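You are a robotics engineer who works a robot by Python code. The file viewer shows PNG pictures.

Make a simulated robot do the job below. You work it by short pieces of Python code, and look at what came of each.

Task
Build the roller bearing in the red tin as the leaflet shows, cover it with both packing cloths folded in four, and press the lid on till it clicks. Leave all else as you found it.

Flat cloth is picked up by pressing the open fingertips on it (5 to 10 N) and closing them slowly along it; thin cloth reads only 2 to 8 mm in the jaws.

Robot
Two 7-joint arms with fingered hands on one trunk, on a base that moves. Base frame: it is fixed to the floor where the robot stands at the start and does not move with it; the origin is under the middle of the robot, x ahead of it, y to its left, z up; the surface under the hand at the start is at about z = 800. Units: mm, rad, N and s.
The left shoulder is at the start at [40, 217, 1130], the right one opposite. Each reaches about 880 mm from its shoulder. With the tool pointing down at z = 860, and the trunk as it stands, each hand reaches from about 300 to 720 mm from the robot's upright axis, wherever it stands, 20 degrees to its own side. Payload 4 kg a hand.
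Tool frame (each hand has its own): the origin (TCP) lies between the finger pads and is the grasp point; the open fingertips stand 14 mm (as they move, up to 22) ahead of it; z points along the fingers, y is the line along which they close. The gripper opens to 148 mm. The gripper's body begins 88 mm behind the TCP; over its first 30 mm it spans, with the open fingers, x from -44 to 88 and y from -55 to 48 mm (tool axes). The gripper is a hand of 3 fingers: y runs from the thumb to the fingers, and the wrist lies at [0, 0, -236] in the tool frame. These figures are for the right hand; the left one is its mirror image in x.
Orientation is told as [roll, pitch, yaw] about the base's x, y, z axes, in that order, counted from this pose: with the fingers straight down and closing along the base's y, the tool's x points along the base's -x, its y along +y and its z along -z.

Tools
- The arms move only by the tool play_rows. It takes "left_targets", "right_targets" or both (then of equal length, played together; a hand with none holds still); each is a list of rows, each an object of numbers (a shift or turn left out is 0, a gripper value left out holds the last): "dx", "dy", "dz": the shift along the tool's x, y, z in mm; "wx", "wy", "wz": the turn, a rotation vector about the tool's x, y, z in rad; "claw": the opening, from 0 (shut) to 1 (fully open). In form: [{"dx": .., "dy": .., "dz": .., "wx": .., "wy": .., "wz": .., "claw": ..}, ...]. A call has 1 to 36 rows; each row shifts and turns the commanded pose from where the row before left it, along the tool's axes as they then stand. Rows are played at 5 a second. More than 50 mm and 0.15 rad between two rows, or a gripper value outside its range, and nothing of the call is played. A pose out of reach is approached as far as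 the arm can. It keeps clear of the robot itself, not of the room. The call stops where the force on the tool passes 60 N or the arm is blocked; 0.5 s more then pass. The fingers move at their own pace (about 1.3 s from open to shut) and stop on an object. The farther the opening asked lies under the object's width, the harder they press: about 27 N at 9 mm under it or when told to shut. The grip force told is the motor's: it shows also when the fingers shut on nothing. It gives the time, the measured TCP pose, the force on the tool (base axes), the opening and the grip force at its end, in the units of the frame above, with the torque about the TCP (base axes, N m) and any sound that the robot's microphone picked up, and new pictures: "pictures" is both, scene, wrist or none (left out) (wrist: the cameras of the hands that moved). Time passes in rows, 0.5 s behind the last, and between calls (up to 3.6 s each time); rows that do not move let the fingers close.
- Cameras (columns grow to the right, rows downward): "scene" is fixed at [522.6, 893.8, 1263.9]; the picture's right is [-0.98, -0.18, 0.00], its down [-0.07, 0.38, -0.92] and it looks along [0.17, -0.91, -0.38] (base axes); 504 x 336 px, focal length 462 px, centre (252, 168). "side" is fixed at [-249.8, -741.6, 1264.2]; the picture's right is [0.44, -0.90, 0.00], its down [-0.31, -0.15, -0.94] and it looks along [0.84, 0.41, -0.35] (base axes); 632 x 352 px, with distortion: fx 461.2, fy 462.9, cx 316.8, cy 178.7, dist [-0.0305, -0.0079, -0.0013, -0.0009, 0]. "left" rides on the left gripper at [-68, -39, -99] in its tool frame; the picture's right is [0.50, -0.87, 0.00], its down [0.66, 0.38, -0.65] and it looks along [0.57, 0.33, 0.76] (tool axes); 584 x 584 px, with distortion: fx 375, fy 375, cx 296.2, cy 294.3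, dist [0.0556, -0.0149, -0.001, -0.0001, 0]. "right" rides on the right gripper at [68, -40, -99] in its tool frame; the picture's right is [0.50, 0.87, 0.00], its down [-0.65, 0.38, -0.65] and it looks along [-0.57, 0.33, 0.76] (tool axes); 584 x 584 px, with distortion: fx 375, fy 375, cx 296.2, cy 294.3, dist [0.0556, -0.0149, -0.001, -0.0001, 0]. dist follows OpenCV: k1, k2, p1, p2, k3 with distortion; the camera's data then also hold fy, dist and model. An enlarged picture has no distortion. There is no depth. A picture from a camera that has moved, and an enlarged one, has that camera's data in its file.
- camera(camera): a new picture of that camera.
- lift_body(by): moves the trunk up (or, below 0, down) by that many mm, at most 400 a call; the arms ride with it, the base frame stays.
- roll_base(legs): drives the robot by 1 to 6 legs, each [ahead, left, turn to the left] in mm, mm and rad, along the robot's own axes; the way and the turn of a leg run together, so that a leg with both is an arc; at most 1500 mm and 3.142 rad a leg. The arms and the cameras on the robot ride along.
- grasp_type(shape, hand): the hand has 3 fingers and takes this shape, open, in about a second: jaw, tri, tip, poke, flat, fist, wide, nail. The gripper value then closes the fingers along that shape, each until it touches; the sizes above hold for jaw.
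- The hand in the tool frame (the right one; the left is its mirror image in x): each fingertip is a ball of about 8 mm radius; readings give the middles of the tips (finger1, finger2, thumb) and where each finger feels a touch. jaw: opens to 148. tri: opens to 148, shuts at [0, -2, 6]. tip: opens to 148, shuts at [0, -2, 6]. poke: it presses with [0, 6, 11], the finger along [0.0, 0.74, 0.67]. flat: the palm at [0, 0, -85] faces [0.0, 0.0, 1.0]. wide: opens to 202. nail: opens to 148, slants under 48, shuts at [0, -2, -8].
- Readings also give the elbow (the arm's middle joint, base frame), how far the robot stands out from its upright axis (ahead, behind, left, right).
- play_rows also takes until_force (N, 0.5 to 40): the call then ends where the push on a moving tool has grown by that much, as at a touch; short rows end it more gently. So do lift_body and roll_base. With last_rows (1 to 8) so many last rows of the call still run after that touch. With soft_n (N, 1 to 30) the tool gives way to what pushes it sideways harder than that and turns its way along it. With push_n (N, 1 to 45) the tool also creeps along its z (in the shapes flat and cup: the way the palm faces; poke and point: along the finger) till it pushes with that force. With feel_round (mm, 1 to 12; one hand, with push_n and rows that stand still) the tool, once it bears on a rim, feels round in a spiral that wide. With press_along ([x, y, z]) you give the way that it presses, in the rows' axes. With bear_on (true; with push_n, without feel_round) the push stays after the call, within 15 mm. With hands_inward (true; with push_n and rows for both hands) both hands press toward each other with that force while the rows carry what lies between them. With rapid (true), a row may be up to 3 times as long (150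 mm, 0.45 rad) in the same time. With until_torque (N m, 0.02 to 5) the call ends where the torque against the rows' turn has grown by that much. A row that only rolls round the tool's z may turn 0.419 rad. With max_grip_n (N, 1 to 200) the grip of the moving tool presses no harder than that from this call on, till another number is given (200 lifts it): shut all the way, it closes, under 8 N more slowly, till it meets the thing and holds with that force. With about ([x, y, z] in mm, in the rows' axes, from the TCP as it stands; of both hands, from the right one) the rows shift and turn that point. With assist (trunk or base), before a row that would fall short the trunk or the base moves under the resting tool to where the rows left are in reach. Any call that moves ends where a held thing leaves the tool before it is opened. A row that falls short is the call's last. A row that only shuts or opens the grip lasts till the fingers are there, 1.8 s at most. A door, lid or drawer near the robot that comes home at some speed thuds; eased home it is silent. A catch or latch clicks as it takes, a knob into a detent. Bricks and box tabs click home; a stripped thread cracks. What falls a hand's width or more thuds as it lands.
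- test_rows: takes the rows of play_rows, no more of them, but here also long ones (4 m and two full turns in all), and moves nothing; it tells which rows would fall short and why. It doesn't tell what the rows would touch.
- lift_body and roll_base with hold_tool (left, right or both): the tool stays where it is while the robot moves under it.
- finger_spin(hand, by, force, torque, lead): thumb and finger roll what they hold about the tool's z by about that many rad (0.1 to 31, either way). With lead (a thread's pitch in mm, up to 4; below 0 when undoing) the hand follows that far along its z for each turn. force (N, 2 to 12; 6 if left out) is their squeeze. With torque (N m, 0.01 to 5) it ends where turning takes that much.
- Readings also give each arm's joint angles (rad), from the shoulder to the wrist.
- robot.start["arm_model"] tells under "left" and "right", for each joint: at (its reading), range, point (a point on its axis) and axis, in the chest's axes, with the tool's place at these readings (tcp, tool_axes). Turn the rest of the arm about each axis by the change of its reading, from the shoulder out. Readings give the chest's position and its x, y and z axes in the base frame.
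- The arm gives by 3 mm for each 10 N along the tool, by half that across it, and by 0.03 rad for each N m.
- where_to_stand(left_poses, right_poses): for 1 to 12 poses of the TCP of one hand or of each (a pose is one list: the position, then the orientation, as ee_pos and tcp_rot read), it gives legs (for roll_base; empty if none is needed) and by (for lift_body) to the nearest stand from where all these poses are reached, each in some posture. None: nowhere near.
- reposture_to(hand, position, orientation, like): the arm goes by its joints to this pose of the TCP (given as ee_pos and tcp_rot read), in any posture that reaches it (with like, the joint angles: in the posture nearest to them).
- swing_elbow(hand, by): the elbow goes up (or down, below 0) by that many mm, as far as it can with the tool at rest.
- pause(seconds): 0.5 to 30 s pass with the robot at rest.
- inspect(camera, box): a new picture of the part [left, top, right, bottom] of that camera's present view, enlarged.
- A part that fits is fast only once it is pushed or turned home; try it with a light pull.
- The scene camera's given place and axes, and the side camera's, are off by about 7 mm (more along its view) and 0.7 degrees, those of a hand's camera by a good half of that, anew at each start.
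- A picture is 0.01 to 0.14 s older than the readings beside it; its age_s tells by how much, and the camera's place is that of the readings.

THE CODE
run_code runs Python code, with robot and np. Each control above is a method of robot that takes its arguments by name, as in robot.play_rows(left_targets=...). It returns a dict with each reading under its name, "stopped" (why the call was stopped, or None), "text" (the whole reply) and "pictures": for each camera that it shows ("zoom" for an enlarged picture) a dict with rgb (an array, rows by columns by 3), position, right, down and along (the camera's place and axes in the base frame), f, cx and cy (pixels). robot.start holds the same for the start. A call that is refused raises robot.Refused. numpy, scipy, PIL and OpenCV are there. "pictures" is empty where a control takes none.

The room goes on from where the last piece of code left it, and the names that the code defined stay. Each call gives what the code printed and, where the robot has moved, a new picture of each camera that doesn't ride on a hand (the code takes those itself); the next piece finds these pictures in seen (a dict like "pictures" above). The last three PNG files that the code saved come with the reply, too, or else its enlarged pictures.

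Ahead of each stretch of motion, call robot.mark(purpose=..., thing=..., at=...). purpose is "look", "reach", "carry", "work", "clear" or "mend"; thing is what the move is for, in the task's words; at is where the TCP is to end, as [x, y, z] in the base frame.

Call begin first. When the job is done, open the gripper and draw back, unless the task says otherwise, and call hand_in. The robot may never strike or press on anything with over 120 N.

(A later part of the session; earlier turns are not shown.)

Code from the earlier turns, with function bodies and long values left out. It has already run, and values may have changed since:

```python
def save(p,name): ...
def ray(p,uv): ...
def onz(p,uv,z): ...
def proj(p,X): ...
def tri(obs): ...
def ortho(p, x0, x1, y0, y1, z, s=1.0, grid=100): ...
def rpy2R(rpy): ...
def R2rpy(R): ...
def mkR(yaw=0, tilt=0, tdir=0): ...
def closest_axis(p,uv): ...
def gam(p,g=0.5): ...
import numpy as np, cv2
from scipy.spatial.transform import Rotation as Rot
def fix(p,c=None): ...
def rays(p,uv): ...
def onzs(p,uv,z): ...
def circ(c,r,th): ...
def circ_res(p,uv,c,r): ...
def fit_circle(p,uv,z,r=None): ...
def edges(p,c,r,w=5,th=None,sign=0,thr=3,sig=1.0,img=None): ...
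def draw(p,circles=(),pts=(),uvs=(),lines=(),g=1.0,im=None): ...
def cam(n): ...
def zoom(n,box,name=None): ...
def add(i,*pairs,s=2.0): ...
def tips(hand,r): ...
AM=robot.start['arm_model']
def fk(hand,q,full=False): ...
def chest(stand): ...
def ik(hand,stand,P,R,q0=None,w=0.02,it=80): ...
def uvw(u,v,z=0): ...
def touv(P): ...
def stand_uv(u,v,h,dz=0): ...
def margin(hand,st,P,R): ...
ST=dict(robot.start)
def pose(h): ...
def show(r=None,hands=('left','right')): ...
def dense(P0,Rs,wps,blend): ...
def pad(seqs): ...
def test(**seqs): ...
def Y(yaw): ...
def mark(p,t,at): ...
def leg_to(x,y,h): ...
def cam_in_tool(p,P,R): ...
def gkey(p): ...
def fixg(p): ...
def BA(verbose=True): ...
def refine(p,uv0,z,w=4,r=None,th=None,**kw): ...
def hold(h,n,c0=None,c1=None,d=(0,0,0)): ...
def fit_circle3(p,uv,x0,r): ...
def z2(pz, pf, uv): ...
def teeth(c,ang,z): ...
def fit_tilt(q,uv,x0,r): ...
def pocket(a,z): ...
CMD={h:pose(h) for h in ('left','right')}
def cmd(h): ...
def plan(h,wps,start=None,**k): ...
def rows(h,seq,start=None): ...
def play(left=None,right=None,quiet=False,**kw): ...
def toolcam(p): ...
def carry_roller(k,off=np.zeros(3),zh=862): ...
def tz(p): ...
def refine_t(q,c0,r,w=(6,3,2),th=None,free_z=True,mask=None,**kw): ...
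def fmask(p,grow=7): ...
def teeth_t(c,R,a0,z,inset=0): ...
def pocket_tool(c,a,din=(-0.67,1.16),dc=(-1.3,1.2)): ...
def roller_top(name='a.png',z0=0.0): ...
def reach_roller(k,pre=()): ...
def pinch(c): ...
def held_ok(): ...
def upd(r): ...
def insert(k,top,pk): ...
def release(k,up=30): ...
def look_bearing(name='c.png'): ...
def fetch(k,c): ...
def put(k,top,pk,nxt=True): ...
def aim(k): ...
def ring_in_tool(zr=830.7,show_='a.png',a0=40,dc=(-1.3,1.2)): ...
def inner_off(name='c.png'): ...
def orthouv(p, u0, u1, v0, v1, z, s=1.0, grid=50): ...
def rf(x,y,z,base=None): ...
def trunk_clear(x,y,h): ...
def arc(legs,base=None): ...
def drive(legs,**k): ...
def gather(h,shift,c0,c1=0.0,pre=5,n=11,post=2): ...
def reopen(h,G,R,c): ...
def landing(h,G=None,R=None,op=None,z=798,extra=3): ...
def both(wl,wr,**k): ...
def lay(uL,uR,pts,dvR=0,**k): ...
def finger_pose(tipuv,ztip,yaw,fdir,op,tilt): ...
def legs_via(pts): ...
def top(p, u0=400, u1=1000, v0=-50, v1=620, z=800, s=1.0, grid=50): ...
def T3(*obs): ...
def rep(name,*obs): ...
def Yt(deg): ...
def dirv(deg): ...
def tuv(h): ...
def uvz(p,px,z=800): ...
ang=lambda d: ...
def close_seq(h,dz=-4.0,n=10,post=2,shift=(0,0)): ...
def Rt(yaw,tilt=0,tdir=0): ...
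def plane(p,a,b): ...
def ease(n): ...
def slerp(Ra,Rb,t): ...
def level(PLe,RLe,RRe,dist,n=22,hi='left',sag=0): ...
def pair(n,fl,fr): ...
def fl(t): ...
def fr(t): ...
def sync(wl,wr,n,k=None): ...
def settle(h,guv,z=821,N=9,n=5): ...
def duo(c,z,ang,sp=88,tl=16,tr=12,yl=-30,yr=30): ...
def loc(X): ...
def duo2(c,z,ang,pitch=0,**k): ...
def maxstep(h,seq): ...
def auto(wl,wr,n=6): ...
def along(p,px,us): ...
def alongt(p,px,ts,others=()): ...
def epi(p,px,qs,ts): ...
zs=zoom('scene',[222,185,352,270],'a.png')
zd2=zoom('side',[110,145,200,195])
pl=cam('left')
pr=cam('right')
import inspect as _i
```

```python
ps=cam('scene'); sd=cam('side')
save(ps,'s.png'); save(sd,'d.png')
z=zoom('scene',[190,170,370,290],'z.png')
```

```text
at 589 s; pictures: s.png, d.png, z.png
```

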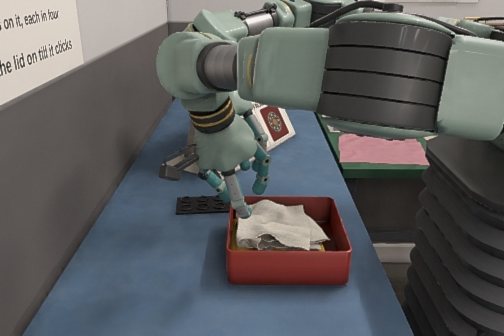

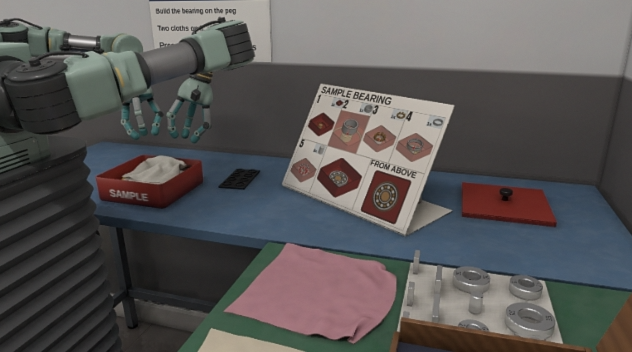

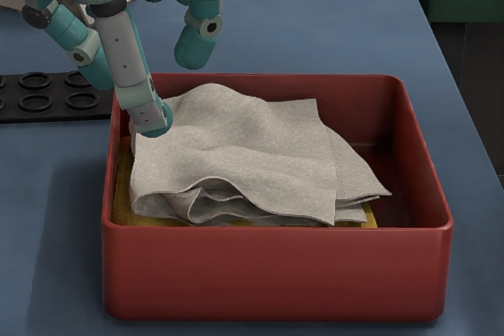

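```python
z1=zoom('side',[480,175,535,215],'z1.png')
z2=zoom('side',[450,170,570,235],'z2.png')
print(AM['right']['range'])
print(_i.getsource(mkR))
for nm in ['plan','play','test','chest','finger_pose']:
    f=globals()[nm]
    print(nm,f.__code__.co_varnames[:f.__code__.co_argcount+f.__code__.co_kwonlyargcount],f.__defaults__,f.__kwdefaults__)
q_now=np.array(ST['right_joint angles'])
K=np.array([903,-692,828.])
for h in (0.18,0.1,0.0):
  st=stand_uv(176,-138,h,0)
  print('h',h,'clear',np.round(trunk_clear(*st[:3])))
  for tdir in (0.178,0.0,-0.15):
    for tilt in (0.55,0.65):
      R=mkR(0.178,tilt,tdir)
      print('  ',tdir,tilt,round(margin('right',st,K,R)))
```

```text
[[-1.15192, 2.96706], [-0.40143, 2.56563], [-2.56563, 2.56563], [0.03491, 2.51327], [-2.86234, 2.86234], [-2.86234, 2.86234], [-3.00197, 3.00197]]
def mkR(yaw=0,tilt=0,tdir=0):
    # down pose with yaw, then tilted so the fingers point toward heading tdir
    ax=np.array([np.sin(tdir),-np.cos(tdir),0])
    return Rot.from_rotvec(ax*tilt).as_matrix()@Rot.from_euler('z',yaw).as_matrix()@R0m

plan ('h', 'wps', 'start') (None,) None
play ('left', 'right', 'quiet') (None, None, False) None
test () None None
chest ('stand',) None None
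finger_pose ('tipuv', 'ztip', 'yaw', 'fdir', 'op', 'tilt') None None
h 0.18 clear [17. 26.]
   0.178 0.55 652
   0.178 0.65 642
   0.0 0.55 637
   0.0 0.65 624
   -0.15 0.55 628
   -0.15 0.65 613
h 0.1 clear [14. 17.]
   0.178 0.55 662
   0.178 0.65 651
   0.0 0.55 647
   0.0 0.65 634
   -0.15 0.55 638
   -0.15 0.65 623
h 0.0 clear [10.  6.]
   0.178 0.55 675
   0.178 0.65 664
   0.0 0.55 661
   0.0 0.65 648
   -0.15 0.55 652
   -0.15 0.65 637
at 589 s; pictures: z1.png, z2.png
```

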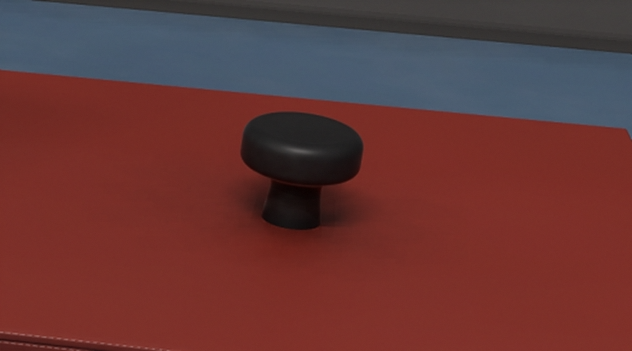

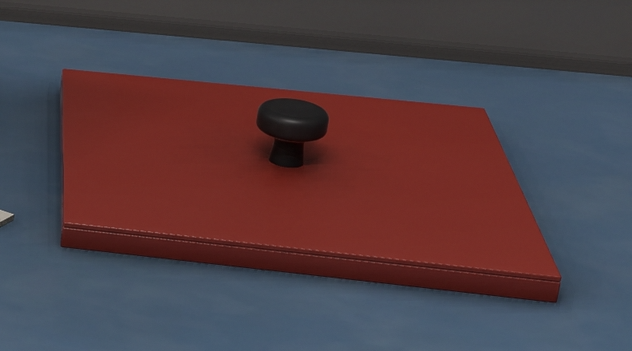

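```python
z1=zoom('left',[200,330,500,560],'z1.png')
z2=zoom('scene',[300,0,504,180],'z2.png')
z3=zoom('side',[380,200,632,352],'z3.png')
```

```text
at 589 s; pictures: z1.png, z2.png, z3.png
```

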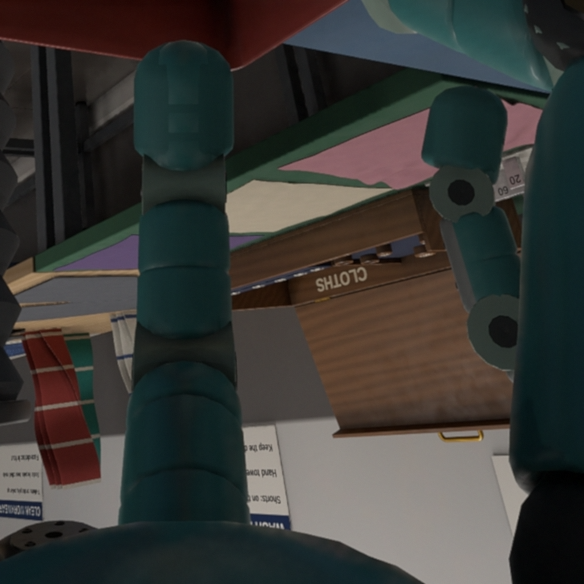

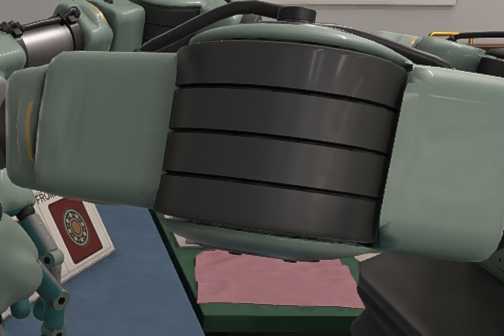

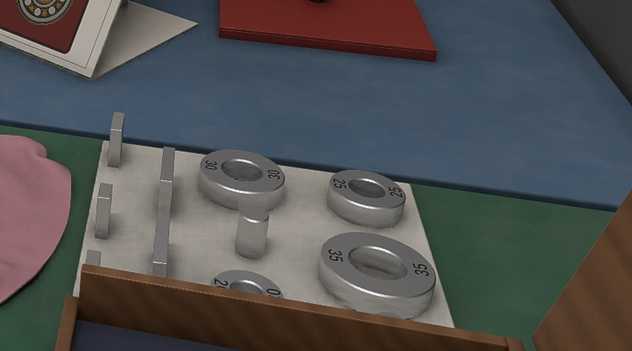

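```python
rep('handle',(z1,(462,438)),(z2,(480,36)))
for px in [(535,345),(632,160)]:
    for z in (870,950,1050): print(px,z,uvz(z3,px,z))
print('strut',uvz(z3,(197,22),799),'BR',uvz(z3,(95,78),799))
for px in [(118,165),(415,186),(83,268),(510,340)]: print(px,uvz(z3,px,802), uvz(z3,px,870))
LEAF=np.array([[772,-121,802],[633,-516,800],[764,-569,1067],[907,-172,1067.]])
ss,tt=np.meshgrid(np.linspace(0,1,40),np.linspace(0,1,30))
LP=((1-tt)[...,None]*((1-ss)[...,None]*LEAF[0]+ss[...,None]*LEAF[1])+tt[...,None]*((1-ss)[...,None]*LEAF[3]+ss[...,None]*LEAF[2])).reshape(-1,3)
def segd(A,B,pts=LP):
    d=B-A;t=np.clip((pts-A)@d/(d@d),0,1);return np.linalg.norm(pts-(A+t[:,None]*d),axis=1).min()
best=[]
for h in (0.178,0.22,0.26,0.3,0.35,0.45):
    st=stand_uv(176,-138,h,0);c=trunk_clear(*st[:3])
    st=stand_uv(176+c[0]-15,-138-(c[1]-15),h,0)
    out=[]
    for tdir in (0.178,0.05,-0.05,-0.15):
        for tilt in np.arange(0.35,0.8,0.01):
            R=mkR(0.178,tilt,tdir)
            if margin('right',st,K,R)<632: break
        c0,Rc=chest(st);sh=c0+Rc@np.array(AM['right']['point'][1]);w=K-R[:,2]*236
        out.append((tdir,round(tilt,2),round(segd(sh,w)),round(segd(w,K))))
    print(h,np.round(touv(st[:3])[:2]),out)
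```

```text
handle uv [ -237.5 -1061.1] z 1126.4 res [[-7.8, -7.9], [-4.1, -7.1]]
(535, 345) 870 [ 140.492 -890.259]
(535, 345) 950 [  32.141 -848.141]
(535, 345) 1050 [-103.298 -795.493]
(632, 160) 870 [  367.771 -1007.706]
(632, 160) 950 [ 212.667 -941.429]
(632, 160) 1050 [  18.787 -858.581]
strut [ 697.993 -715.512] BR [ 532.966 -622.519]
(118, 165) [ 374.606 -656.965] [ 261.372 -661.214]
(415, 186) [ 408.009 -885.292] [ 289.803 -855.559]
(83, 268) [ 231.449 -644.481] [ 139.52  -650.588]
(510, 340) [ 233.285 -912.148] [ 141.083 -878.418]
0.178 [ 178. -149.] [(0.178, np.float64(0.66), 110, 156), (0.05, np.float64(0.56), 91, 136), (-0.05, np.float64(0.51), 78, 124), (-0.15, np.float64(0.47), 67, 116)]
0.22 [ 176. -143.] [(0.178, np.float64(0.68), 110, 157), (0.05, np.float64(0.57), 90, 136), (-0.05, np.float64(0.51), 76, 124), (-0.15, np.float64(0.48), 66, 115)]
0.26 [ 174. -137.] [(0.178, np.float64(0.71), 111, 159), (0.05, np.float64(0.58), 89, 136), (-0.05, np.float64(0.52), 76, 124), (-0.15, np.float64(0.49), 65, 115)]
0.3 [ 173. -131.] [(0.178, np.float64(0.74), 112, 161), (0.05, np.float64(0.59), 88, 136), (-0.05, np.float64(0.53), 75, 124), (-0.15, np.float64(0.49), 63, 115)]
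0.35 [ 171. -124.] [(0.178, np.float64(0.8), 114, 165), (0.05, np.float64(0.62), 88, 137), (-0.05, np.float64(0.55), 74, 124), (-0.15, np.float64(0.51), 63, 114)]
0.45 [ 169. -110.] [(0.178, np.float64(0.8), 109, 165), (0.05, np.float64(0.69), 89, 139), (-0.05, np.float64(0.6), 74, 124), (-0.15, np.float64(0.55), 61, 112)]
at 589 s; pictures: none, as the robot has not moved
```

```python
P,R=pose('right')
def tool_ray(p,px):
    d=rays(p,[px])[0] if np.ndim(rays(p,[px]))==2 else rays(p,px)
    return R.T@(np.array(p['position'])-P),R.T@d
for name,ang,pxs in [('f1',30,[(412,224),(515,282)]),('th',-90,[(170,243),(10,281)])]:
    a=np.radians(ang);e=np.array([np.cos(a),np.sin(a),0]);n=np.array([-np.sin(a),np.cos(a),0])
    for px in pxs:
        o,d=tool_ray(pr,px);s=np.sign(o@n)
        for off in (8,11,14):
            t=(s*off-o@n)/(d@n);X=o+t*d;print(name,px,off,'r',round(X@e,1),'z',round(X[2],1))
zz=zoom('side',[110,70,230,150],'z.png')
```

```text
Traceback (most recent call last):
  File "code247", line 8, in <module>
    o,d=tool_ray(pr,px);s=np.sign(o@n)
        ~~~~~~~~^^^^^^^
  File "code247", line 3, in tool_ray
    d=rays(p,[px])[0] if np.ndim(rays(p,[px]))==2 else rays(p,px)
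                         ~~~~~~~^^^^^^^^^^^^^^
ValueError: setting an array element with a sequence. The requested array has an inhomogeneous shape after 1 dimensions. The detected shape was (2,) + inhomogeneous part.
at 589 s; pictures: none, as the robot has not moved
```

```python
print(rays(pr,[(412,224)]))
def tool_ray(p,px):
    o,d=rays(p,[px]);d=np.array(d).reshape(-1,3)[0];o=np.array(o).reshape(-1,3)[0]
    return R.T@(o-P),R.T@d
for name,ang,pxs in [('f1',30,[(412,224),(515,282)]),('th',-90,[(170,243),(10,281)])]:
    a=np.radians(ang);e=np.array([np.cos(a),np.sin(a),0]);n=np.array([-np.sin(a),np.cos(a),0])
    for px in pxs:
        o,d=tool_ray(pr,px);s=np.sign(o@n)
        for off in (8,11,14):
            t=(s*off-o@n)/(d@n);X=o+t*d;print(name,px,off,'r',round(X@e,1),'z',round(X[2],1))
zz=zoom('side',[110,70,230,150],'z.png')
```

```text
(array([ 641. ,   47.8, 1045.7]), array([[-0.044,  0.682, -0.73 ]]))
f1 (412, 224) 8 r 40.2 z -9.2
f1 (412, 224) 11 r 40.1 z -13.6
f1 (412, 224) 14 r 40.1 z -18.0
f1 (515, 282) 8 r 52.6 z -42.0
f1 (515, 282) 11 r 52.0 z -44.8
f1 (515, 282) 14 r 51.3 z -47.5
th (170, 243) 8 r 41.8 z -19.5
th (170, 243) 11 r 41.7 z -23.5
th (170, 243) 14 r 41.7 z -27.4
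th (10, 281) 8 r 62.4 z -47.5
th (10, 281) 11 r 61.4 z -50.0
th (10, 281) 14 r 60.3 z -52.6
at 589 s; pictures: z.png
```

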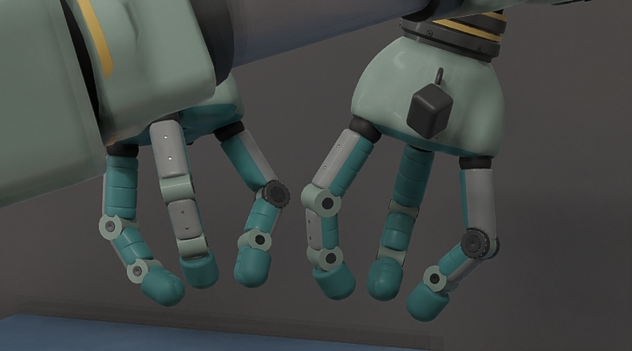

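```python
print(robot.start['pictures'].keys())
if 'right' in robot.start['pictures']: save(robot.start['pictures']['right'],'r0.png')
for q4 in (0.035,0.1,0.2,0.3,0.4):
    q=np.array([1.5,0.3,-1.5,q4,0,1,0]);p,Rr,pts,axs=fk('right',q,True)
    print(q4,np.linalg.norm(p-Rr[:,2]*236-pts[1]))
STC=stand_uv(178,-144,0.178,0)
def to_now(P,R,st=STC):
    b=ST['robot x, y, heading'];Rz=Rot.from_euler('z',b[2]-st[2]).as_matrix()
    return np.array([b[0],b[1],0])+Rz@(np.array(P)-np.array([st[0],st[1],0])),Rz@R
poses=[(uvw(560,-480,985),Rt(10)),(uvw(520,-700,950),Rt(25,10,-15)),(uvw(640,-835,900),Rt(30,24,-15)),(uvw(720,-835,880),Rt(30,29,-15)),(uvw(762,-840,830),Rt(30,29,-15)),(uvw(700,-845,829),Rt(30,15,-15)),(uvw(630,-848,828),Rt(30)),(uvw(520,-830,920),Rt(30)),(uvw(460,-680,1010),Rt(30)),(uvw(540,-400,1020),Rt(30)),(uvw(604,0,950),Rt(30)),(uvw(604,63,885),Rt(30))]
q=q_now.copy()
for P_,R_ in poses:
    q,e1,e2,pts=ik('right',STC,P_,R_,q0=q)
    print(touv(P_).round(),round(margin('right',STC,P_,R_)),q.round(2),round(e1,1),round(e2,3),'elbow',touv(pts[3]).round(),pts[3][2].round())
r=test(right=[(*to_now(P_,R_),None) for P_,R_ in poses])
```

```text
dict_keys(['scene', 'right', 'left', 'side'])
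0.035 643.7114500575611
0.1 644.9779883904263
0.2 645.6204733559941
0.3 644.678711263117
0.4 642.1551855682677
[ 560. -480.] 371 [ 2.11  1.17 -1.92  2.14  2.46 -1.94 -0.18] 0.0 0.0 elbow [ 372. -686.] 1207.0
[ 520. -700.] 422 [ 2.14  1.69 -1.89  1.93  2.2  -2.05 -1.08] 0.0 0.0 elbow [ 212. -727.] 1112.0
[ 640. -835.] 555 [ 2.07  1.47 -2.19  1.27  1.97 -1.23 -1.96] 0.0 0.0 elbow [ 284. -722.] 1143.0
[ 720. -835.] 592 [ 1.86  1.25 -2.23  1.02  2.12 -0.93 -2.15] 0.0 0.0 elbow [ 359. -700.] 1152.0
[ 762. -840.] 629 [ 1.57  1.05 -2.13  0.65  2.41 -0.88 -2.42] 0.0 0.0 elbow [ 426. -665.] 1113.0
[ 700. -845.] 633 [ 1.62  1.06 -2.18  0.59  2.48 -1.22 -2.34] 0.0 0.0 elbow [ 423. -667.] 1121.0
[ 630. -848.] 639 [ 1.6   1.04 -2.21  0.48  2.59 -1.57 -2.27] 0.0 0.0 elbow [ 426. -665.] 1118.0
[ 520. -830.] 557 [ 2.37  1.53 -2.32  1.26  2.24 -1.98 -1.72] 0.0 0.0 elbow [ 261. -725.] 1141.0
[ 460. -680.] 415 [ 2.01  1.68 -1.56  1.96  2.83 -2.68 -0.66] 0.0 0.0 elbow [ 212. -727.] 1125.0
[ 540. -400.] 345 [ 1.97  1.   -1.6   2.23  2.63 -2.07 -0.14] 0.0 0.0 elbow [ 427. -652.] 1215.0
[604.   0.] 529 [ 1.75 -0.15 -1.62  1.42  2.34 -1.85  0.06] 0.0 0.0 elbow [ 572. -278.] 1192.0
[604.  63.] 571 [ 1.6  -0.34 -1.65  1.17  2.2  -1.81 -0.02] 0.0 0.0 elbow [ 556. -212.] 1138.0
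12 rows: right hand would fall short: row 11, 12 (row 11: the arm would meet the other arm; short by 12.0 mm and 0.0 rad; the last pose is in reach with the trunk moved by 50.0 mm; with assist the robot looks for a place from which the rows are in reach)
right fingertips at the last pose, as now bent (base frame): [[483.0, 450.0, 879.0], [519.0, 480.0, 879.0], [527.0, 434.0, 879.0]]
at 589 s; pictures: scene, side, r0.png
```

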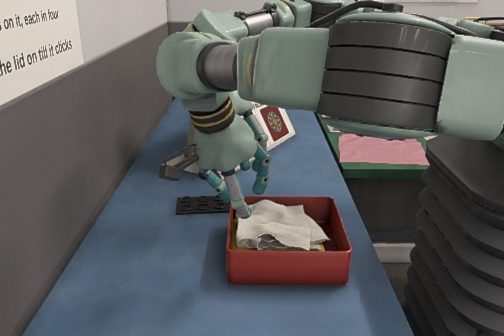

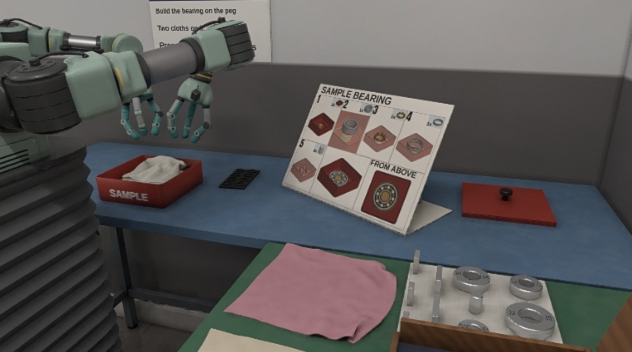

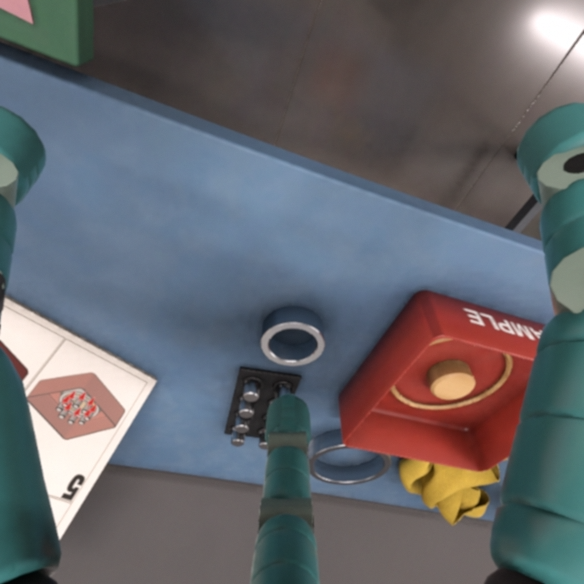

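```python
for h in CMD: CMD[h]=(pose(h)[0],CMD[h][1])
RS=Rt(30,10,180)
wl=[(uvw(664,85,925),Rt(40,2,180),75/148),(uvw(652,62,890),RS,None),(uvw(648,62,874),None,None)]
a=plan('left',wl,v=20,acc=10,blend=15)
Pa,Ra,ca=a[-1]
stroke=[(uvw(648-78*t,62,874-1.0*t),RS,None) for t in ease(8)]
L=[(cmd('left')[0],cmd('left')[1],None)]*2+list(a)+stroke
wr=[(uvw(650,-110,965),None,None),(uvw(458,-387,965),Rt(22),52/148)]
Rr_=plan('right',wr,n=len(L))
print(len(L),len(Rr_),maxstep('left',L),maxstep('right',Rr_))
for (p1,_,_),(p2,_,_) in zip(L,Rr_): print(touv(p1).round(),p1[2].round(),touv(p2).round(),p2[2].round(),round(np.linalg.norm(p1-p2)))
r=test(left=L,right=Rr_)
```

```text
20 20 0.8087208869053065 0.5893106158196944
[681. 125.] 943.0 [681.  -7.] 945.0 132
[681. 125.] 943.0 [678. -17.] 947.0 142
[680. 122.] 942.0 [673. -33.] 950.0 156
[677. 116.] 939.0 [666. -55.] 954.0 172
[674. 108.] 935.0 [658. -81.] 959.0 191
[670.  99.] 931.0 [ 647. -107.] 963.0 210
[667.  91.] 927.0 [ 634. -132.] 965.0 228
[662.  82.] 919.0 [ 618. -156.] 965.0 246
[657.  72.] 905.0 [ 602. -179.] 965.0 264
[653.  64.] 891.0 [ 586. -202.] 965.0 285
[649.  62.] 879.0 [ 570. -225.] 965.0 310
[648.  62.] 874.0 [ 554. -249.] 965.0 337
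[642.  62.] 874.0 [ 538. -272.] 965.0 362
[633.  62.] 874.0 [ 522. -295.] 965.0 385
[622.  62.] 874.0 [ 506. -318.] 965.0 408
[609.  62.] 874.0 [ 490. -341.] 965.0 431
[596.  62.] 873.0 [ 476. -361.] 965.0 449
[585.  62.] 873.0 [ 467. -375.] 965.0 462
[576.  62.] 873.0 [ 461. -383.] 965.0 469
[570.  62.] 873.0 [ 458. -387.] 965.0 472
20 rows: every row is in reach
left fingertips at the last pose, as now bent (base frame): [[558.0, 187.0, 866.0], [524.0, 157.0, 873.0], [567.0, 142.0, 866.0]]
right fingertips at the last pose, as now bent (base frame): [[496.0, -302.0, 960.0], [535.0, -277.0, 960.0], [537.0, -324.0, 960.0]]
at 589 s; pictures: scene, side
```

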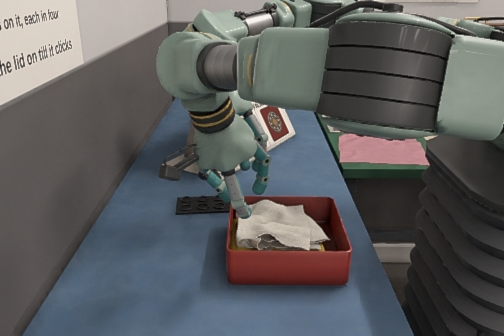

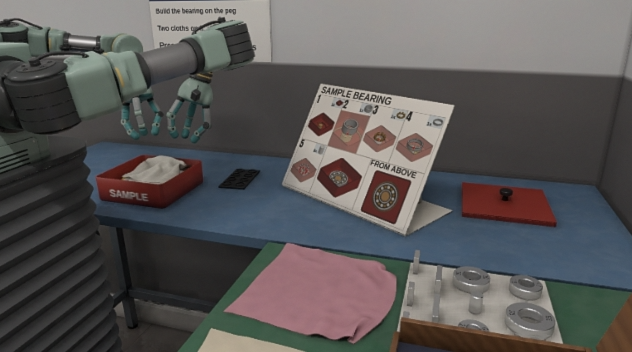

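```python
mark('work','grey packing cloth (smooth it down below the rim)',L[-1][0])
r=play(left=L,right=Rr_)
pl=cam('left');save(pl,'l.png')
z=zoom('scene',[190,170,370,290],'z.png')
```

```text
t 593.5 stopped None base [128.7, 178.7, 0.174] chest [132.2, 177.7, 1132.2] []
  left [549.7, 162.5, 874.5] [0.09, 0.155, 0.72] F [-0.2, -0.4, -1.1] T [0.0, 0.02, 0.0] w 74.4 gf 0.1 q [1.759, -0.04, -1.909, 1.515, -1.602, 1.496, -0.037] elb [491.4, 418.1, 1194.5]
  right [522.9, -301.8, 966.7] [0.007, 0.009, 0.567] F [-0.9, -0.3, 0.3] T [-0.01, -0.01, 0.03] w 50.3 gf 0.0 q [2.007, 1.662, -1.726, 1.92, 2.513, -2.354, -0.817] elb [267.2, -386.0, 1127.5]
   meas-cmd left [-0.3  0.6  1.5]
   meas-cmd right [ 3.6 -2.   1.7]
at 594 s; pictures: scene, side, l.png, z.png
```

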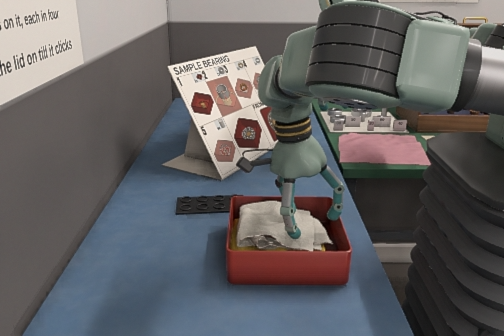

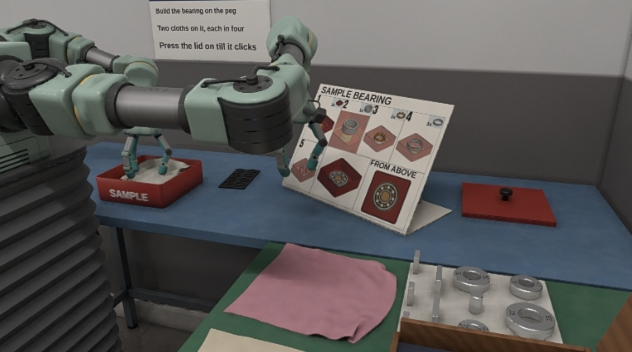

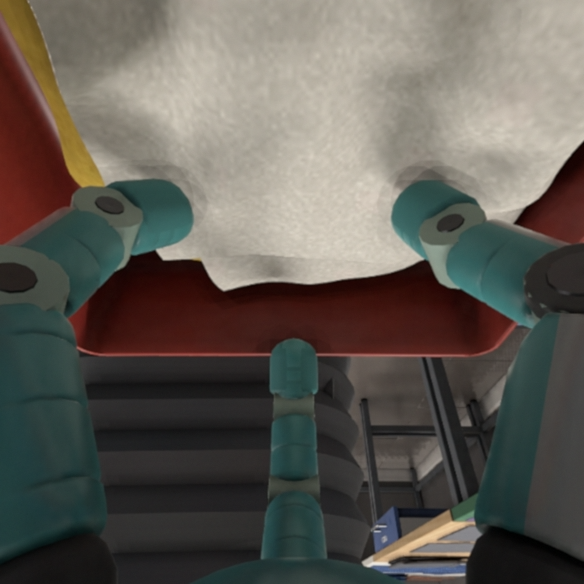

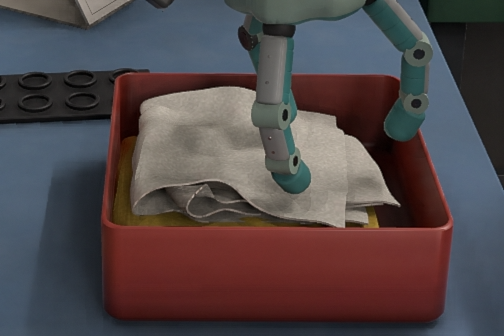

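```python
for h in CMD: CMD[h]=(pose(h)[0],CMD[h][1])
wl=[(uvw(568,68,925),Rt(33,8,180),None),(uvw(530,300,985),Rt(95),None)]
L=plan('left',wl)
print(len(L))
r=test(left=L)
legs=[leg_to(*STC[:3])]
cl=np.array([trunk_clear(*b) for b in arc(legs)]);print(legs,cl.min(0))
mark('clear','grey packing cloth',L[-1][0])
r=play(left=L)
z=zoom('scene',[190,170,370,290],'z.png')
z2=zoom('side',[85,140,215,215],'z2.png')
```

```text
13
13 rows: every row is in reach
left fingertips at the last pose, as now bent (base frame): [[435.0, 419.0, 980.0], [456.0, 344.0, 980.0], [511.0, 400.0, 980.0]]
[[20.286743621679303, -297.048901279118, 0.0040000000000000036]] [15. 20.]
t 596.8 stopped None base [128.7, 178.7, 0.174] chest [131.9, 180.4, 1132.9] []
  left [467.3, 387.5, 986.4] [0.004, -0.003, 1.846] F [-0.7, 0.9, 0.0] T [0.03, 0.01, -0.01] w 74.4 gf 0.1 q [2.115, 0.642, -1.925, 2.232, -1.689, 1.56, 1.11] elb [363.2, 645.4, 1287.9]
   meas-cmd left [-1.2 -1.6  1.4]
at 597 s; pictures: scene, side, z.png, z2.png
```

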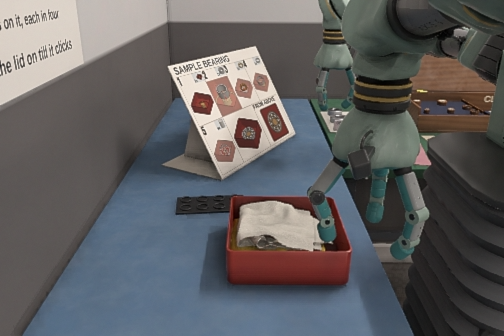

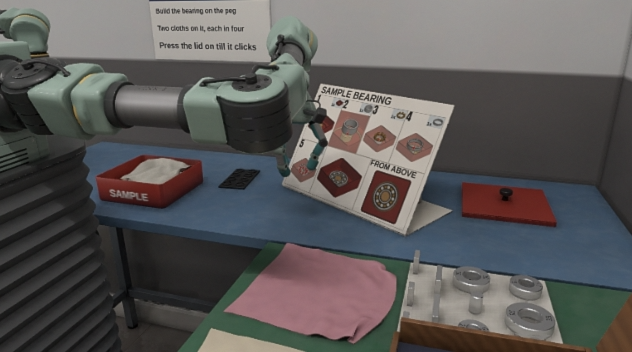

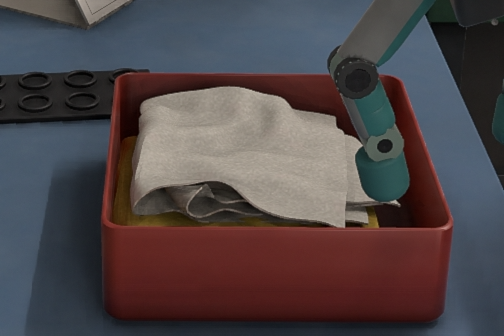

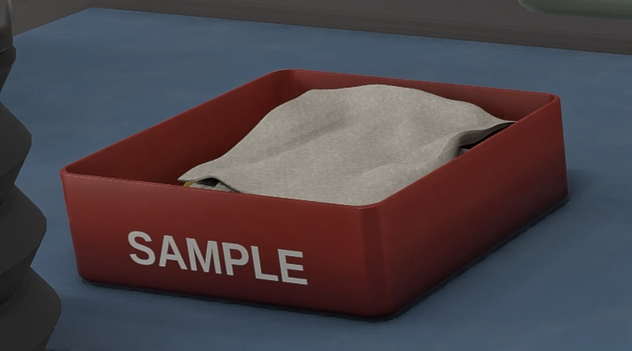

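```python
TIN_S,TIN_D=z,z2
mark('reach','lid',uvw(478,-684,966))
r=drive(legs)
print(trunk_clear(*ST['robot x, y, heading']))
pr=cam('right');save(pr,'r.png')
```

```text
t 599.8 stopped None base [199.7, -110.2, 0.184] chest [203.8, -108.5, 1133.8] []
  left [539.4, 100.3, 985.9] [0.003, -0.003, 1.849] F [0.0, -0.2, -0.1] T [0.01, 0.0, 0.02] w 74.4 gf 0.1 q [2.114, 0.641, -1.925, 2.231, -1.689, 1.56, 1.11] elb [433.6, 353.2, 1286.8]
  right [595.4, -589.3, 966.3] [0.003, 0.003, 0.572] F [-1.3, -0.5, -0.6] T [0.02, -0.03, -0.03] w 50.3 gf 0.1 q [2.009, 1.667, -1.728, 1.922, 2.498, -2.34, -0.833] elb [340.0, -677.7, 1127.6]
base uv [ 177.033 -143.818] [array([ 2. , -3.3,  0.9]), array([-3.3, -2.6, -0.4])]
(np.float64(15.681555383172167), np.float64(19.282865799732804))
at 600 s; pictures: scene, side, r.png
```

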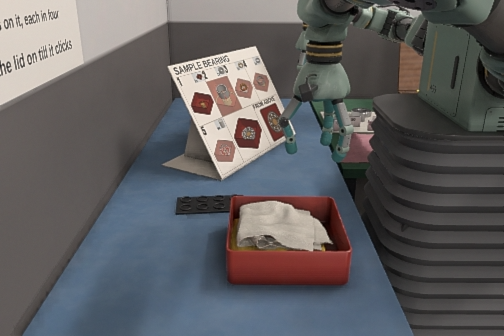

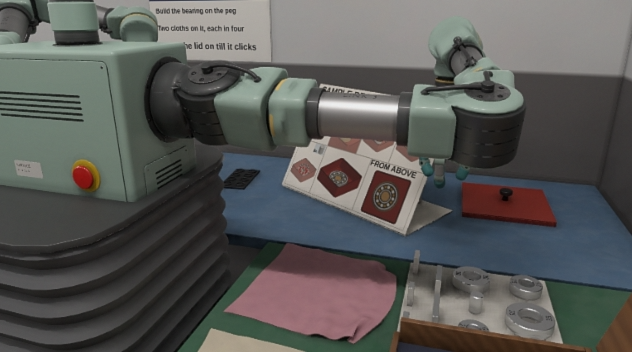

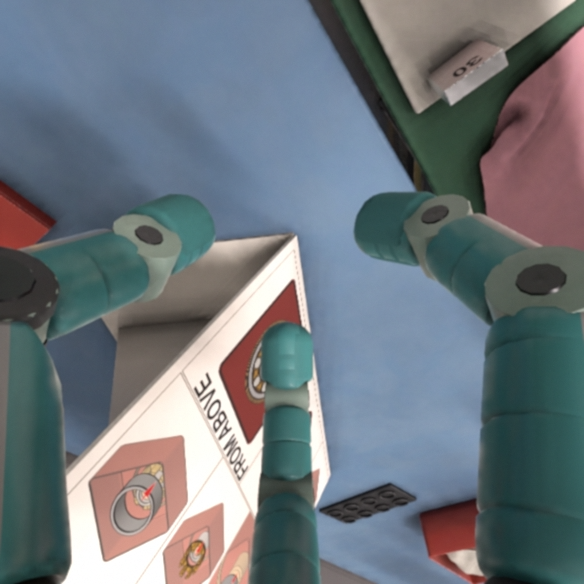

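```python
print('BR',uvz(pr,(297,236),799),'lidFL',uvz(pr,(55,222),799))
PR0=pr
for h in CMD: CMD[h]=(pose(h)[0],CMD[h][1])
b=ST['robot x, y, heading'];STN=(b[0],b[1],b[2],0)
def clear_r(P,R,q):
    q,e1,e2,pts=ik('right',STN,P,R,q0=q)
    w=P-R[:,2]*236;camp=P+R@np.array([68,-40,-105.])
    return q,dict(m=round(margin('right',STN,P,R)),fore=round(segd(pts[3],w)),hand=round(segd(w,P-R[:,2]*50)),tip=round(segd(P,P+R[:,2]*10)),cam=round(segd(camp,camp+1)),elb=np.r_[touv(pts[3]),pts[3][2]].round())
RG=Rt(30,29,-15)
wr=[(uvw(545,-800,945),Rt(27,14,-15),None),(uvw(660,-838,905),RG,None),(uvw(738,-836,868),RG,56/148)]
wl=[(uvw(470,170,985),None,None),(uvw(435,285,965),Rt(165,18,-48),1.0)]
Rr_=plan('right',wr);L=plan('left',wl);n=max(len(Rr_),len(L));Rr_=plan('right',wr,n=n);L=plan('left',wl,n=n)
q=np.array(ST['right_joint angles'])
for (p,R_,c),(p2,R2,_) in zip(Rr_,L):
    q,d=clear_r(p,R_,q);print(touv(p).round(),p[2].round(),d,'| L',round(margin('left',STN,p2,R2)))
r=test(left=L,right=Rr_)
```

```text
BR [ 526.479 -615.612] lidFL [ 666.766 -738.376]
[ 484. -689.] 966.0 {'m': 425, 'fore': 216, 'hand': 134, 'tip': 113, 'cam': 211, 'elb': array([ 217., -727., 1121.])} | L 344
[ 488. -697.] 964.0 {'m': 430, 'fore': 215, 'hand': 132, 'tip': 112, 'cam': 211, 'elb': array([ 216., -727., 1120.])} | L 332
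[ 495. -710.] 962.0 {'m': 439, 'fore': 213, 'hand': 129, 'tip': 110, 'cam': 211, 'elb': array([ 216., -727., 1119.])} | L 316
[ 506. -729.] 958.0 {'m': 452, 'fore': 211, 'hand': 128, 'tip': 112, 'cam': 212, 'elb': array([ 216., -727., 1118.])} | L 300
[ 518. -751.] 954.0 {'m': 468, 'fore': 210, 'hand': 130, 'tip': 119, 'cam': 216, 'elb': array([ 216., -727., 1117.])} | L 289
[ 532. -774.] 949.0 {'m': 485, 'fore': 209, 'hand': 136, 'tip': 130, 'cam': 222, 'elb': array([ 219., -727., 1117.])} | L 286
[ 550. -793.] 943.0 {'m': 501, 'fore': 206, 'hand': 140, 'tip': 139, 'cam': 224, 'elb': array([ 225., -727., 1119.])} | L 288
[ 572. -807.] 936.0 {'m': 514, 'fore': 198, 'hand': 143, 'tip': 148, 'cam': 224, 'elb': array([ 234., -727., 1122.])} | L 290
[ 595. -817.] 927.0 {'m': 525, 'fore': 187, 'hand': 142, 'tip': 155, 'cam': 221, 'elb': array([ 245., -726., 1127.])} | L 293
[ 620. -825.] 919.0 {'m': 535, 'fore': 175, 'hand': 141, 'tip': 165, 'cam': 218, 'elb': array([ 259., -725., 1132.])} | L 297
[ 644. -831.] 910.0 {'m': 545, 'fore': 164, 'hand': 139, 'tip': 178, 'cam': 217, 'elb': array([ 273., -723., 1136.])} | L 301
[ 669. -835.] 900.0 {'m': 558, 'fore': 149, 'hand': 135, 'tip': 191, 'cam': 217, 'elb': array([ 295., -719., 1141.])} | L 305
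[ 693. -837.] 889.0 {'m': 575, 'fore': 135, 'hand': 127, 'tip': 206, 'cam': 217, 'elb': array([ 324., -712., 1145.])} | L 309
[ 712. -837.] 880.0 {'m': 588, 'fore': 124, 'hand': 121, 'tip': 218, 'cam': 217, 'elb': array([ 348., -704., 1145.])} | L 313
[ 726. -836.] 874.0 {'m': 597, 'fore': 117, 'hand': 117, 'tip': 227, 'cam': 219, 'elb': array([ 366., -697., 1142.])} | L 317
[ 734. -836.] 870.0 {'m': 603, 'fore': 113, 'hand': 115, 'tip': 233, 'cam': 221, 'elb': array([ 377., -692., 1140.])} | L 320
[ 738. -836.] 868.0 {'m': 605, 'fore': 111, 'hand': 114, 'tip': 236, 'cam': 222, 'elb': array([ 382., -690., 1138.])} | L 320
17 rows: every row is in reach
left fingertips at the last pose, as now bent (base frame): [[337.0, 336.0, 954.0], [412.0, 331.0, 974.0], [381.0, 400.0, 952.0]]
right fingertips at the last pose, as now bent (base frame): [[848.0, -698.0, 847.0], [888.0, -660.0, 867.0], [896.0, -717.0, 874.0]]
at 600 s; pictures: scene, side
```

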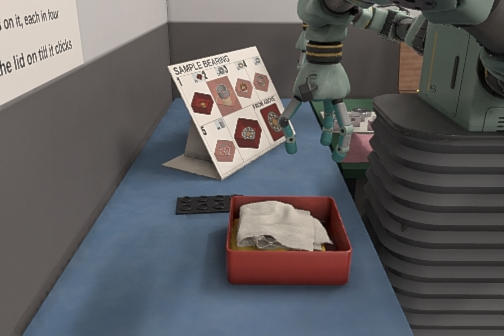

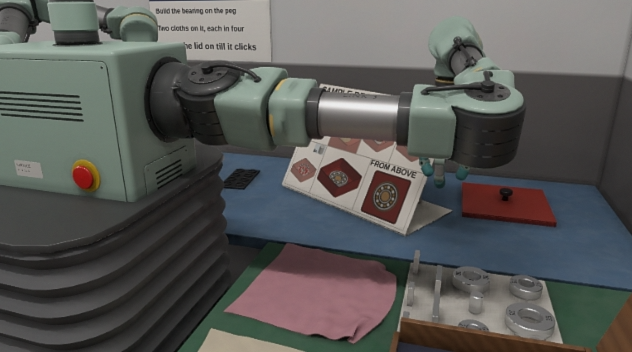

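```python
wl=[(uvw(505,170,985),None,None),(uvw(440,290,965),Rt(165,18,-48),1.0)]
L=plan('left',wl,n=len(Rr_));print(maxstep('left',L))
mark('reach','lid',Rr_[-1][0])
r=play(left=L,right=Rr_)
pr=cam('right');save(pr,'r.png');pl=cam('left');save(pl,'l.png')
zs=zoom('side',[440,140,570,235],'z.png')
```

```text
0.8600676478792227
t 603.9 stopped None base [199.7, -110.2, 0.184] chest [202.4, -108.0, 1133.4] []
  left [380.2, 361.7, 965.1] [0.173, 0.257, 3.083] F [0.0, 0.3, 0.3] T [-0.01, 0.01, -0.02] w 147.3 gf 0.1 q [2.426, 1.927, -1.932, 2.32, -2.155, 2.251, 1.023] elb [85.8, 449.3, 1050.9]
  right [874.4, -690.0, 868.7] [-0.37, -0.349, 0.769] F [0.3, -0.3, 0.5] T [-0.01, 0.03, 0.02] w 54.1 gf 0.1 q [1.669, 1.183, -2.018, 0.881, 2.143, -0.958, -2.217] elb [495.3, -609.7, 1139.3]
   meas-cmd left [-1.5 -1.6  0.1]
   meas-cmd right [0.  2.1 0.7]
at 604 s; pictures: scene, side, r.png, l.png, z.png
```

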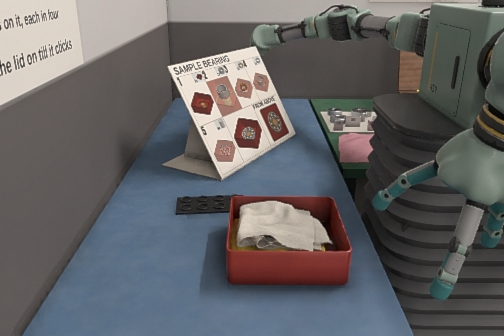

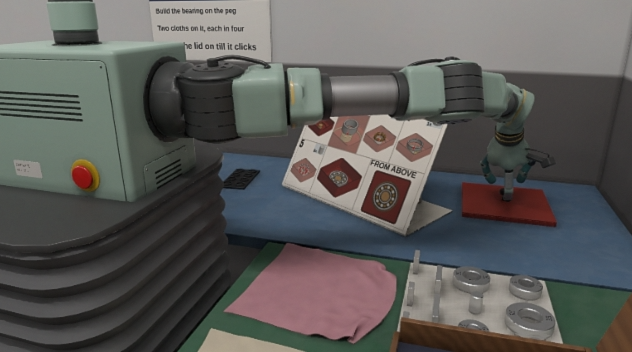

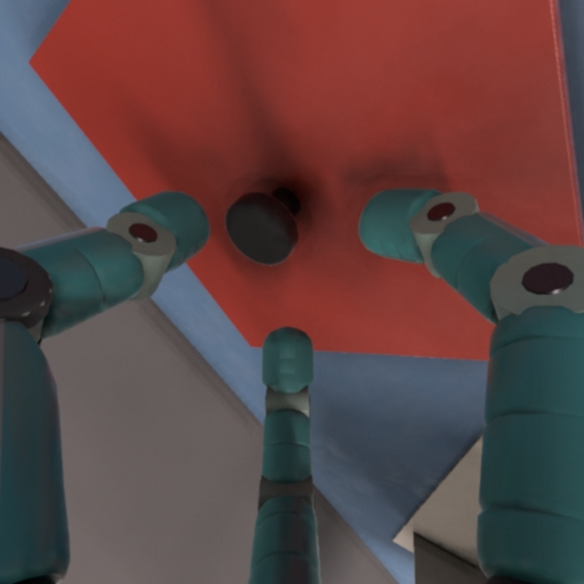

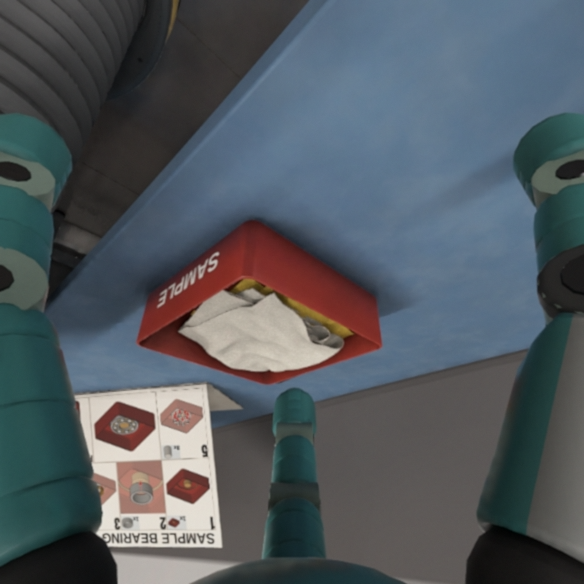

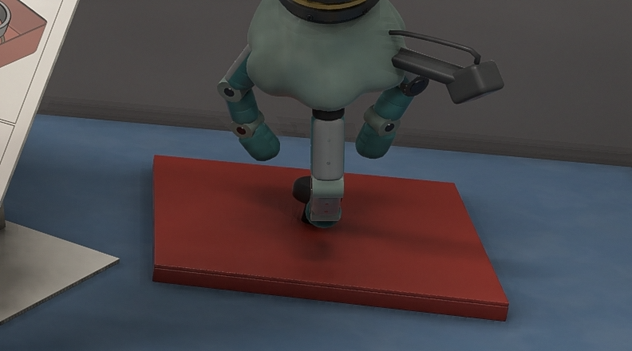

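```python
zk=zoom('right',[200,160,340,300],'zk.png')
pf=fixg(pr)
rep('BL',(pf,(252,346)),(zs,(154,156)))
rep('BR',(pf,(30,63)),(zs,(455,183)))
T=tips('right',ST);print([np.r_[touv(t),t[2]].round(1) for t in T])
print('proj tips side',np.round(proj(zs,np.array(T)),1))
print('proj tips hand',np.round(proj(pf,np.array(T)),1))
for z in (808,810,812): print(z,uvz(pr,(252,346),z),uvz(pr,(30,63),z),uvz(pr,(490,360),z),uvz(pr,(554,0),z),uvz(pr,(580,240),z),uvz(pr,(72,0),z))
for z in (834,838,842): print(z,uvz(pr,(260,230),z))
```

```text
BL uv [ 870.4 -739.8] z 806.6 res [[-2.9, 4.6], [1.1, 5.3]]
BR uv [ 835.2 -937.5] z 823.6 res [[-3.8, -4.1], [-2.6, 0.1]]
[array([ 709.1, -836. ,  847.3]), array([ 758.2, -803. ,  868.2]), array([ 756.4, -865.3,  875.6])]
proj tips side [[313.  209.3]
 [257.9 148.1]
 [360.1 147.6]]
proj tips hand [[384.3 240.7]
 [284.7 357.4]
 [177.6 239.8]]
808 [ 874.808 -737.704] [ 875.2  -945.81] [ 706.727 -736.604] [ 666.335 -869.695] [ 667.132 -799.933] [ 819.187 -945.922]
810 [ 871.413 -740.075] [ 871.799 -944.954] [ 705.938 -738.992] [ 666.172 -870.019] [ 666.956 -801.339] [ 816.654 -945.064]
812 [ 868.017 -742.446] [ 868.397 -944.099] [ 705.148 -741.38 ] [ 666.008 -870.344] [ 666.781 -802.745] [ 814.121 -944.207]
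834 [ 768.134 -842.953]
838 [ 763.771 -844.804]
842 [ 759.409 -846.656]
at 604 s; pictures: zk.png
```

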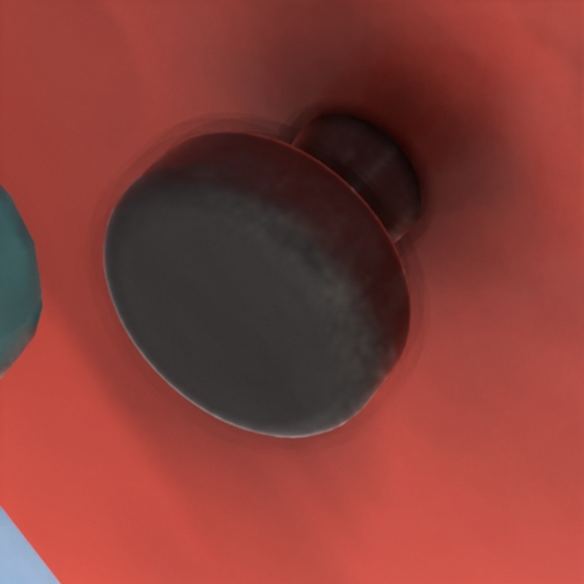

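```python
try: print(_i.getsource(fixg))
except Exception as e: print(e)
def shiftcam(p,d_down=0,d_right=0):
    q=dict(p);q['position']=np.array(p['position'])+d_down*np.array(p['down'])+d_right*np.array(p['right']);return q
for dd,dr in ((0,0),(3.4,-1)):
    p=shiftcam(pr,dd,dr);k=shiftcam(zk,dd,dr);p0=shiftcam(PR0,dd,dr)
    z0=809.5
    BL=uvz(p,(252,346),z0);BR=uvz(p,(30,63),z0);F1=uvz(p,(554,0),z0);F2=uvz(p,(580,240),z0);Lf=uvz(p,(490,360),z0)
    print(dd,'BL',BL,'BR',BR,'front',F1,F2,'left',Lf,'FL0',uvz(p0,(55,222),z0))
    c=np.array([(BL[0]+BR[0]+F1[0]+F2[0])/4,(BL[1]+BR[1])/2]);print(' centre',c)
    for z in (834,836,838,840):
        pts=np.array([uvz(k,px,z) for px in [(104,255),(118,315),(160,372),(215,415),(290,438),(340,427)]])
        A=np.c_[2*pts,np.ones(len(pts))];s=np.linalg.lstsq(A,(pts**2).sum(1),rcond=None)[0];print('  top',z,s[:2].round(1),np.sqrt(s[2]+s[:2]@s[:2]).round(1))
    for z in (826,828,830):
        pts=np.array([uvz(k,px,z) for px in [(185,138),(230,131),(292,146),(350,186),(395,243),(410,305)]])
        A=np.c_[2*pts,np.ones(len(pts))];s=np.linalg.lstsq(A,(pts**2).sum(1),rcond=None)[0];print('  low',z,s[:2].round(1),np.sqrt(s[2]+s[:2]@s[:2]).round(1))
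    pts=np.array([uvz(k,px,z0) for px in [(305,127),(335,113),(375,123),(408,157),(422,200)]])
    A=np.c_[2*pts,np.ones(len(pts))];s=np.linalg.lstsq(A,(pts**2).sum(1),rcond=None)[0];print('  foot',s[:2].round(1),np.sqrt(s[2]+s[:2]@s[:2]).round(1))
```

```text
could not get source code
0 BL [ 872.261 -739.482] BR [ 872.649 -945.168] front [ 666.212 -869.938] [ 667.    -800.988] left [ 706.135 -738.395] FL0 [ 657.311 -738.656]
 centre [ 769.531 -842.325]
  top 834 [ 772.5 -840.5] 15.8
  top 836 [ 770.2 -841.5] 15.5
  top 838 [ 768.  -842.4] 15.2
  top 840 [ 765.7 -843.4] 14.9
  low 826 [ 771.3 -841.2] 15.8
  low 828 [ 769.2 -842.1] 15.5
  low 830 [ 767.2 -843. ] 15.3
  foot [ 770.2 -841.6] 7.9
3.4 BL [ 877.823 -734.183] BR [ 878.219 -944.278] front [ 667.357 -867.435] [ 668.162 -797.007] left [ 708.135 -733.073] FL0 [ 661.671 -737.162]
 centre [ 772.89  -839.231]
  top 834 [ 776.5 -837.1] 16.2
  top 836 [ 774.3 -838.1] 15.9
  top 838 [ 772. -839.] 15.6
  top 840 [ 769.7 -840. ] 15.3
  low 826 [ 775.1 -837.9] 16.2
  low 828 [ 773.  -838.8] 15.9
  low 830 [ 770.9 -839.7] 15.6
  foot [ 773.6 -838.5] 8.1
at 604 s; pictures: none, as the robot has not moved
```

```python
Z0=810.3;KN=np.array([770.5,-841.5])
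def cage(kuv,tilt,op,yaw=13,td=-17,gap=1.2):
    th=np.radians(tilt);r=op/2+10;zc=6.3
    x=-(op/2+10-2.6*min(1,tilt/12))*1.0+ (r*np.cos(th)-zc*np.sin(th)) + (op-31)/2*(1-np.cos(th))
    z=Z0+10+gap+zc*np.cos(th)+r*np.sin(th)
    return uvw(kuv[0]+x*np.cos(np.radians(td)),kuv[1]+x*np.sin(np.radians(td)),z),Rt(yaw,tilt,td)
q=np.array(ST['right_joint angles'])
for tilt in (25,27,29):
    P_,R_=cage(KN,tilt,31);q_,d=clear_r(P_,R_,q);print(tilt,touv(P_).round(1),P_[2].round(1),d)
for t in np.linspace(0,1,8):
    k=KN+t*(np.array([615,-848])-KN);P_,R_=cage(k,27*(1-t)**0.9,31);q,d=clear_r(P_,R_,q);print(round(t,2),touv(P_).round(1),P_[2].round(1),d)
```

```text
25 [ 768.2 -840.8] 838.0 {'m': 643, 'fore': 77, 'hand': 119, 'tip': 270, 'cam': 228, 'elb': array([ 459., -638., 1099.])}
27 [ 767.6 -840.6] 838.7 {'m': 636, 'fore': 86, 'hand': 116, 'tip': 269, 'cam': 227, 'elb': array([ 441., -653., 1107.])}
29 [ 767.  -840.4] 839.4 {'m': 630, 'fore': 92, 'hand': 114, 'tip': 269, 'cam': 226, 'elb': array([ 427., -663., 1112.])}
0.0 [ 767.6 -840.6] 838.7 {'m': 636, 'fore': 86, 'hand': 116, 'tip': 269, 'cam': 227, 'elb': array([ 441., -653., 1107.])}
0.14 [ 746.3 -841.8] 837.4 {'m': 633, 'fore': 96, 'hand': 120, 'tip': 258, 'cam': 225, 'elb': array([ 430., -661., 1113.])}
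0.29 [ 725. -843.] 836.1 {'m': 631, 'fore': 105, 'hand': 125, 'tip': 248, 'cam': 224, 'elb': array([ 421., -668., 1118.])}
0.43 [ 703.7 -844.2] 834.7 {'m': 629, 'fore': 114, 'hand': 130, 'tip': 239, 'cam': 225, 'elb': array([ 414., -672., 1121.])}
0.57 [ 682.2 -845.4] 833.2 {'m': 628, 'fore': 122, 'hand': 136, 'tip': 231, 'cam': 228, 'elb': array([ 408., -676., 1124.])}
0.71 [ 660.  -846.3] 831.6 {'m': 627, 'fore': 130, 'hand': 143, 'tip': 225, 'cam': 231, 'elb': array([ 402., -679., 1125.])}
0.86 [ 637.6 -847.2] 829.9 {'m': 627, 'fore': 138, 'hand': 150, 'tip': 219, 'cam': 236, 'elb': array([ 398., -682., 1126.])}
1.0 [ 615. -848.] 827.8 {'m': 630, 'fore': 143, 'hand': 157, 'tip': 216, 'cam': 241, 'elb': array([ 399., -681., 1124.])}
at 604 s; pictures: none, as the robot has not moved
```

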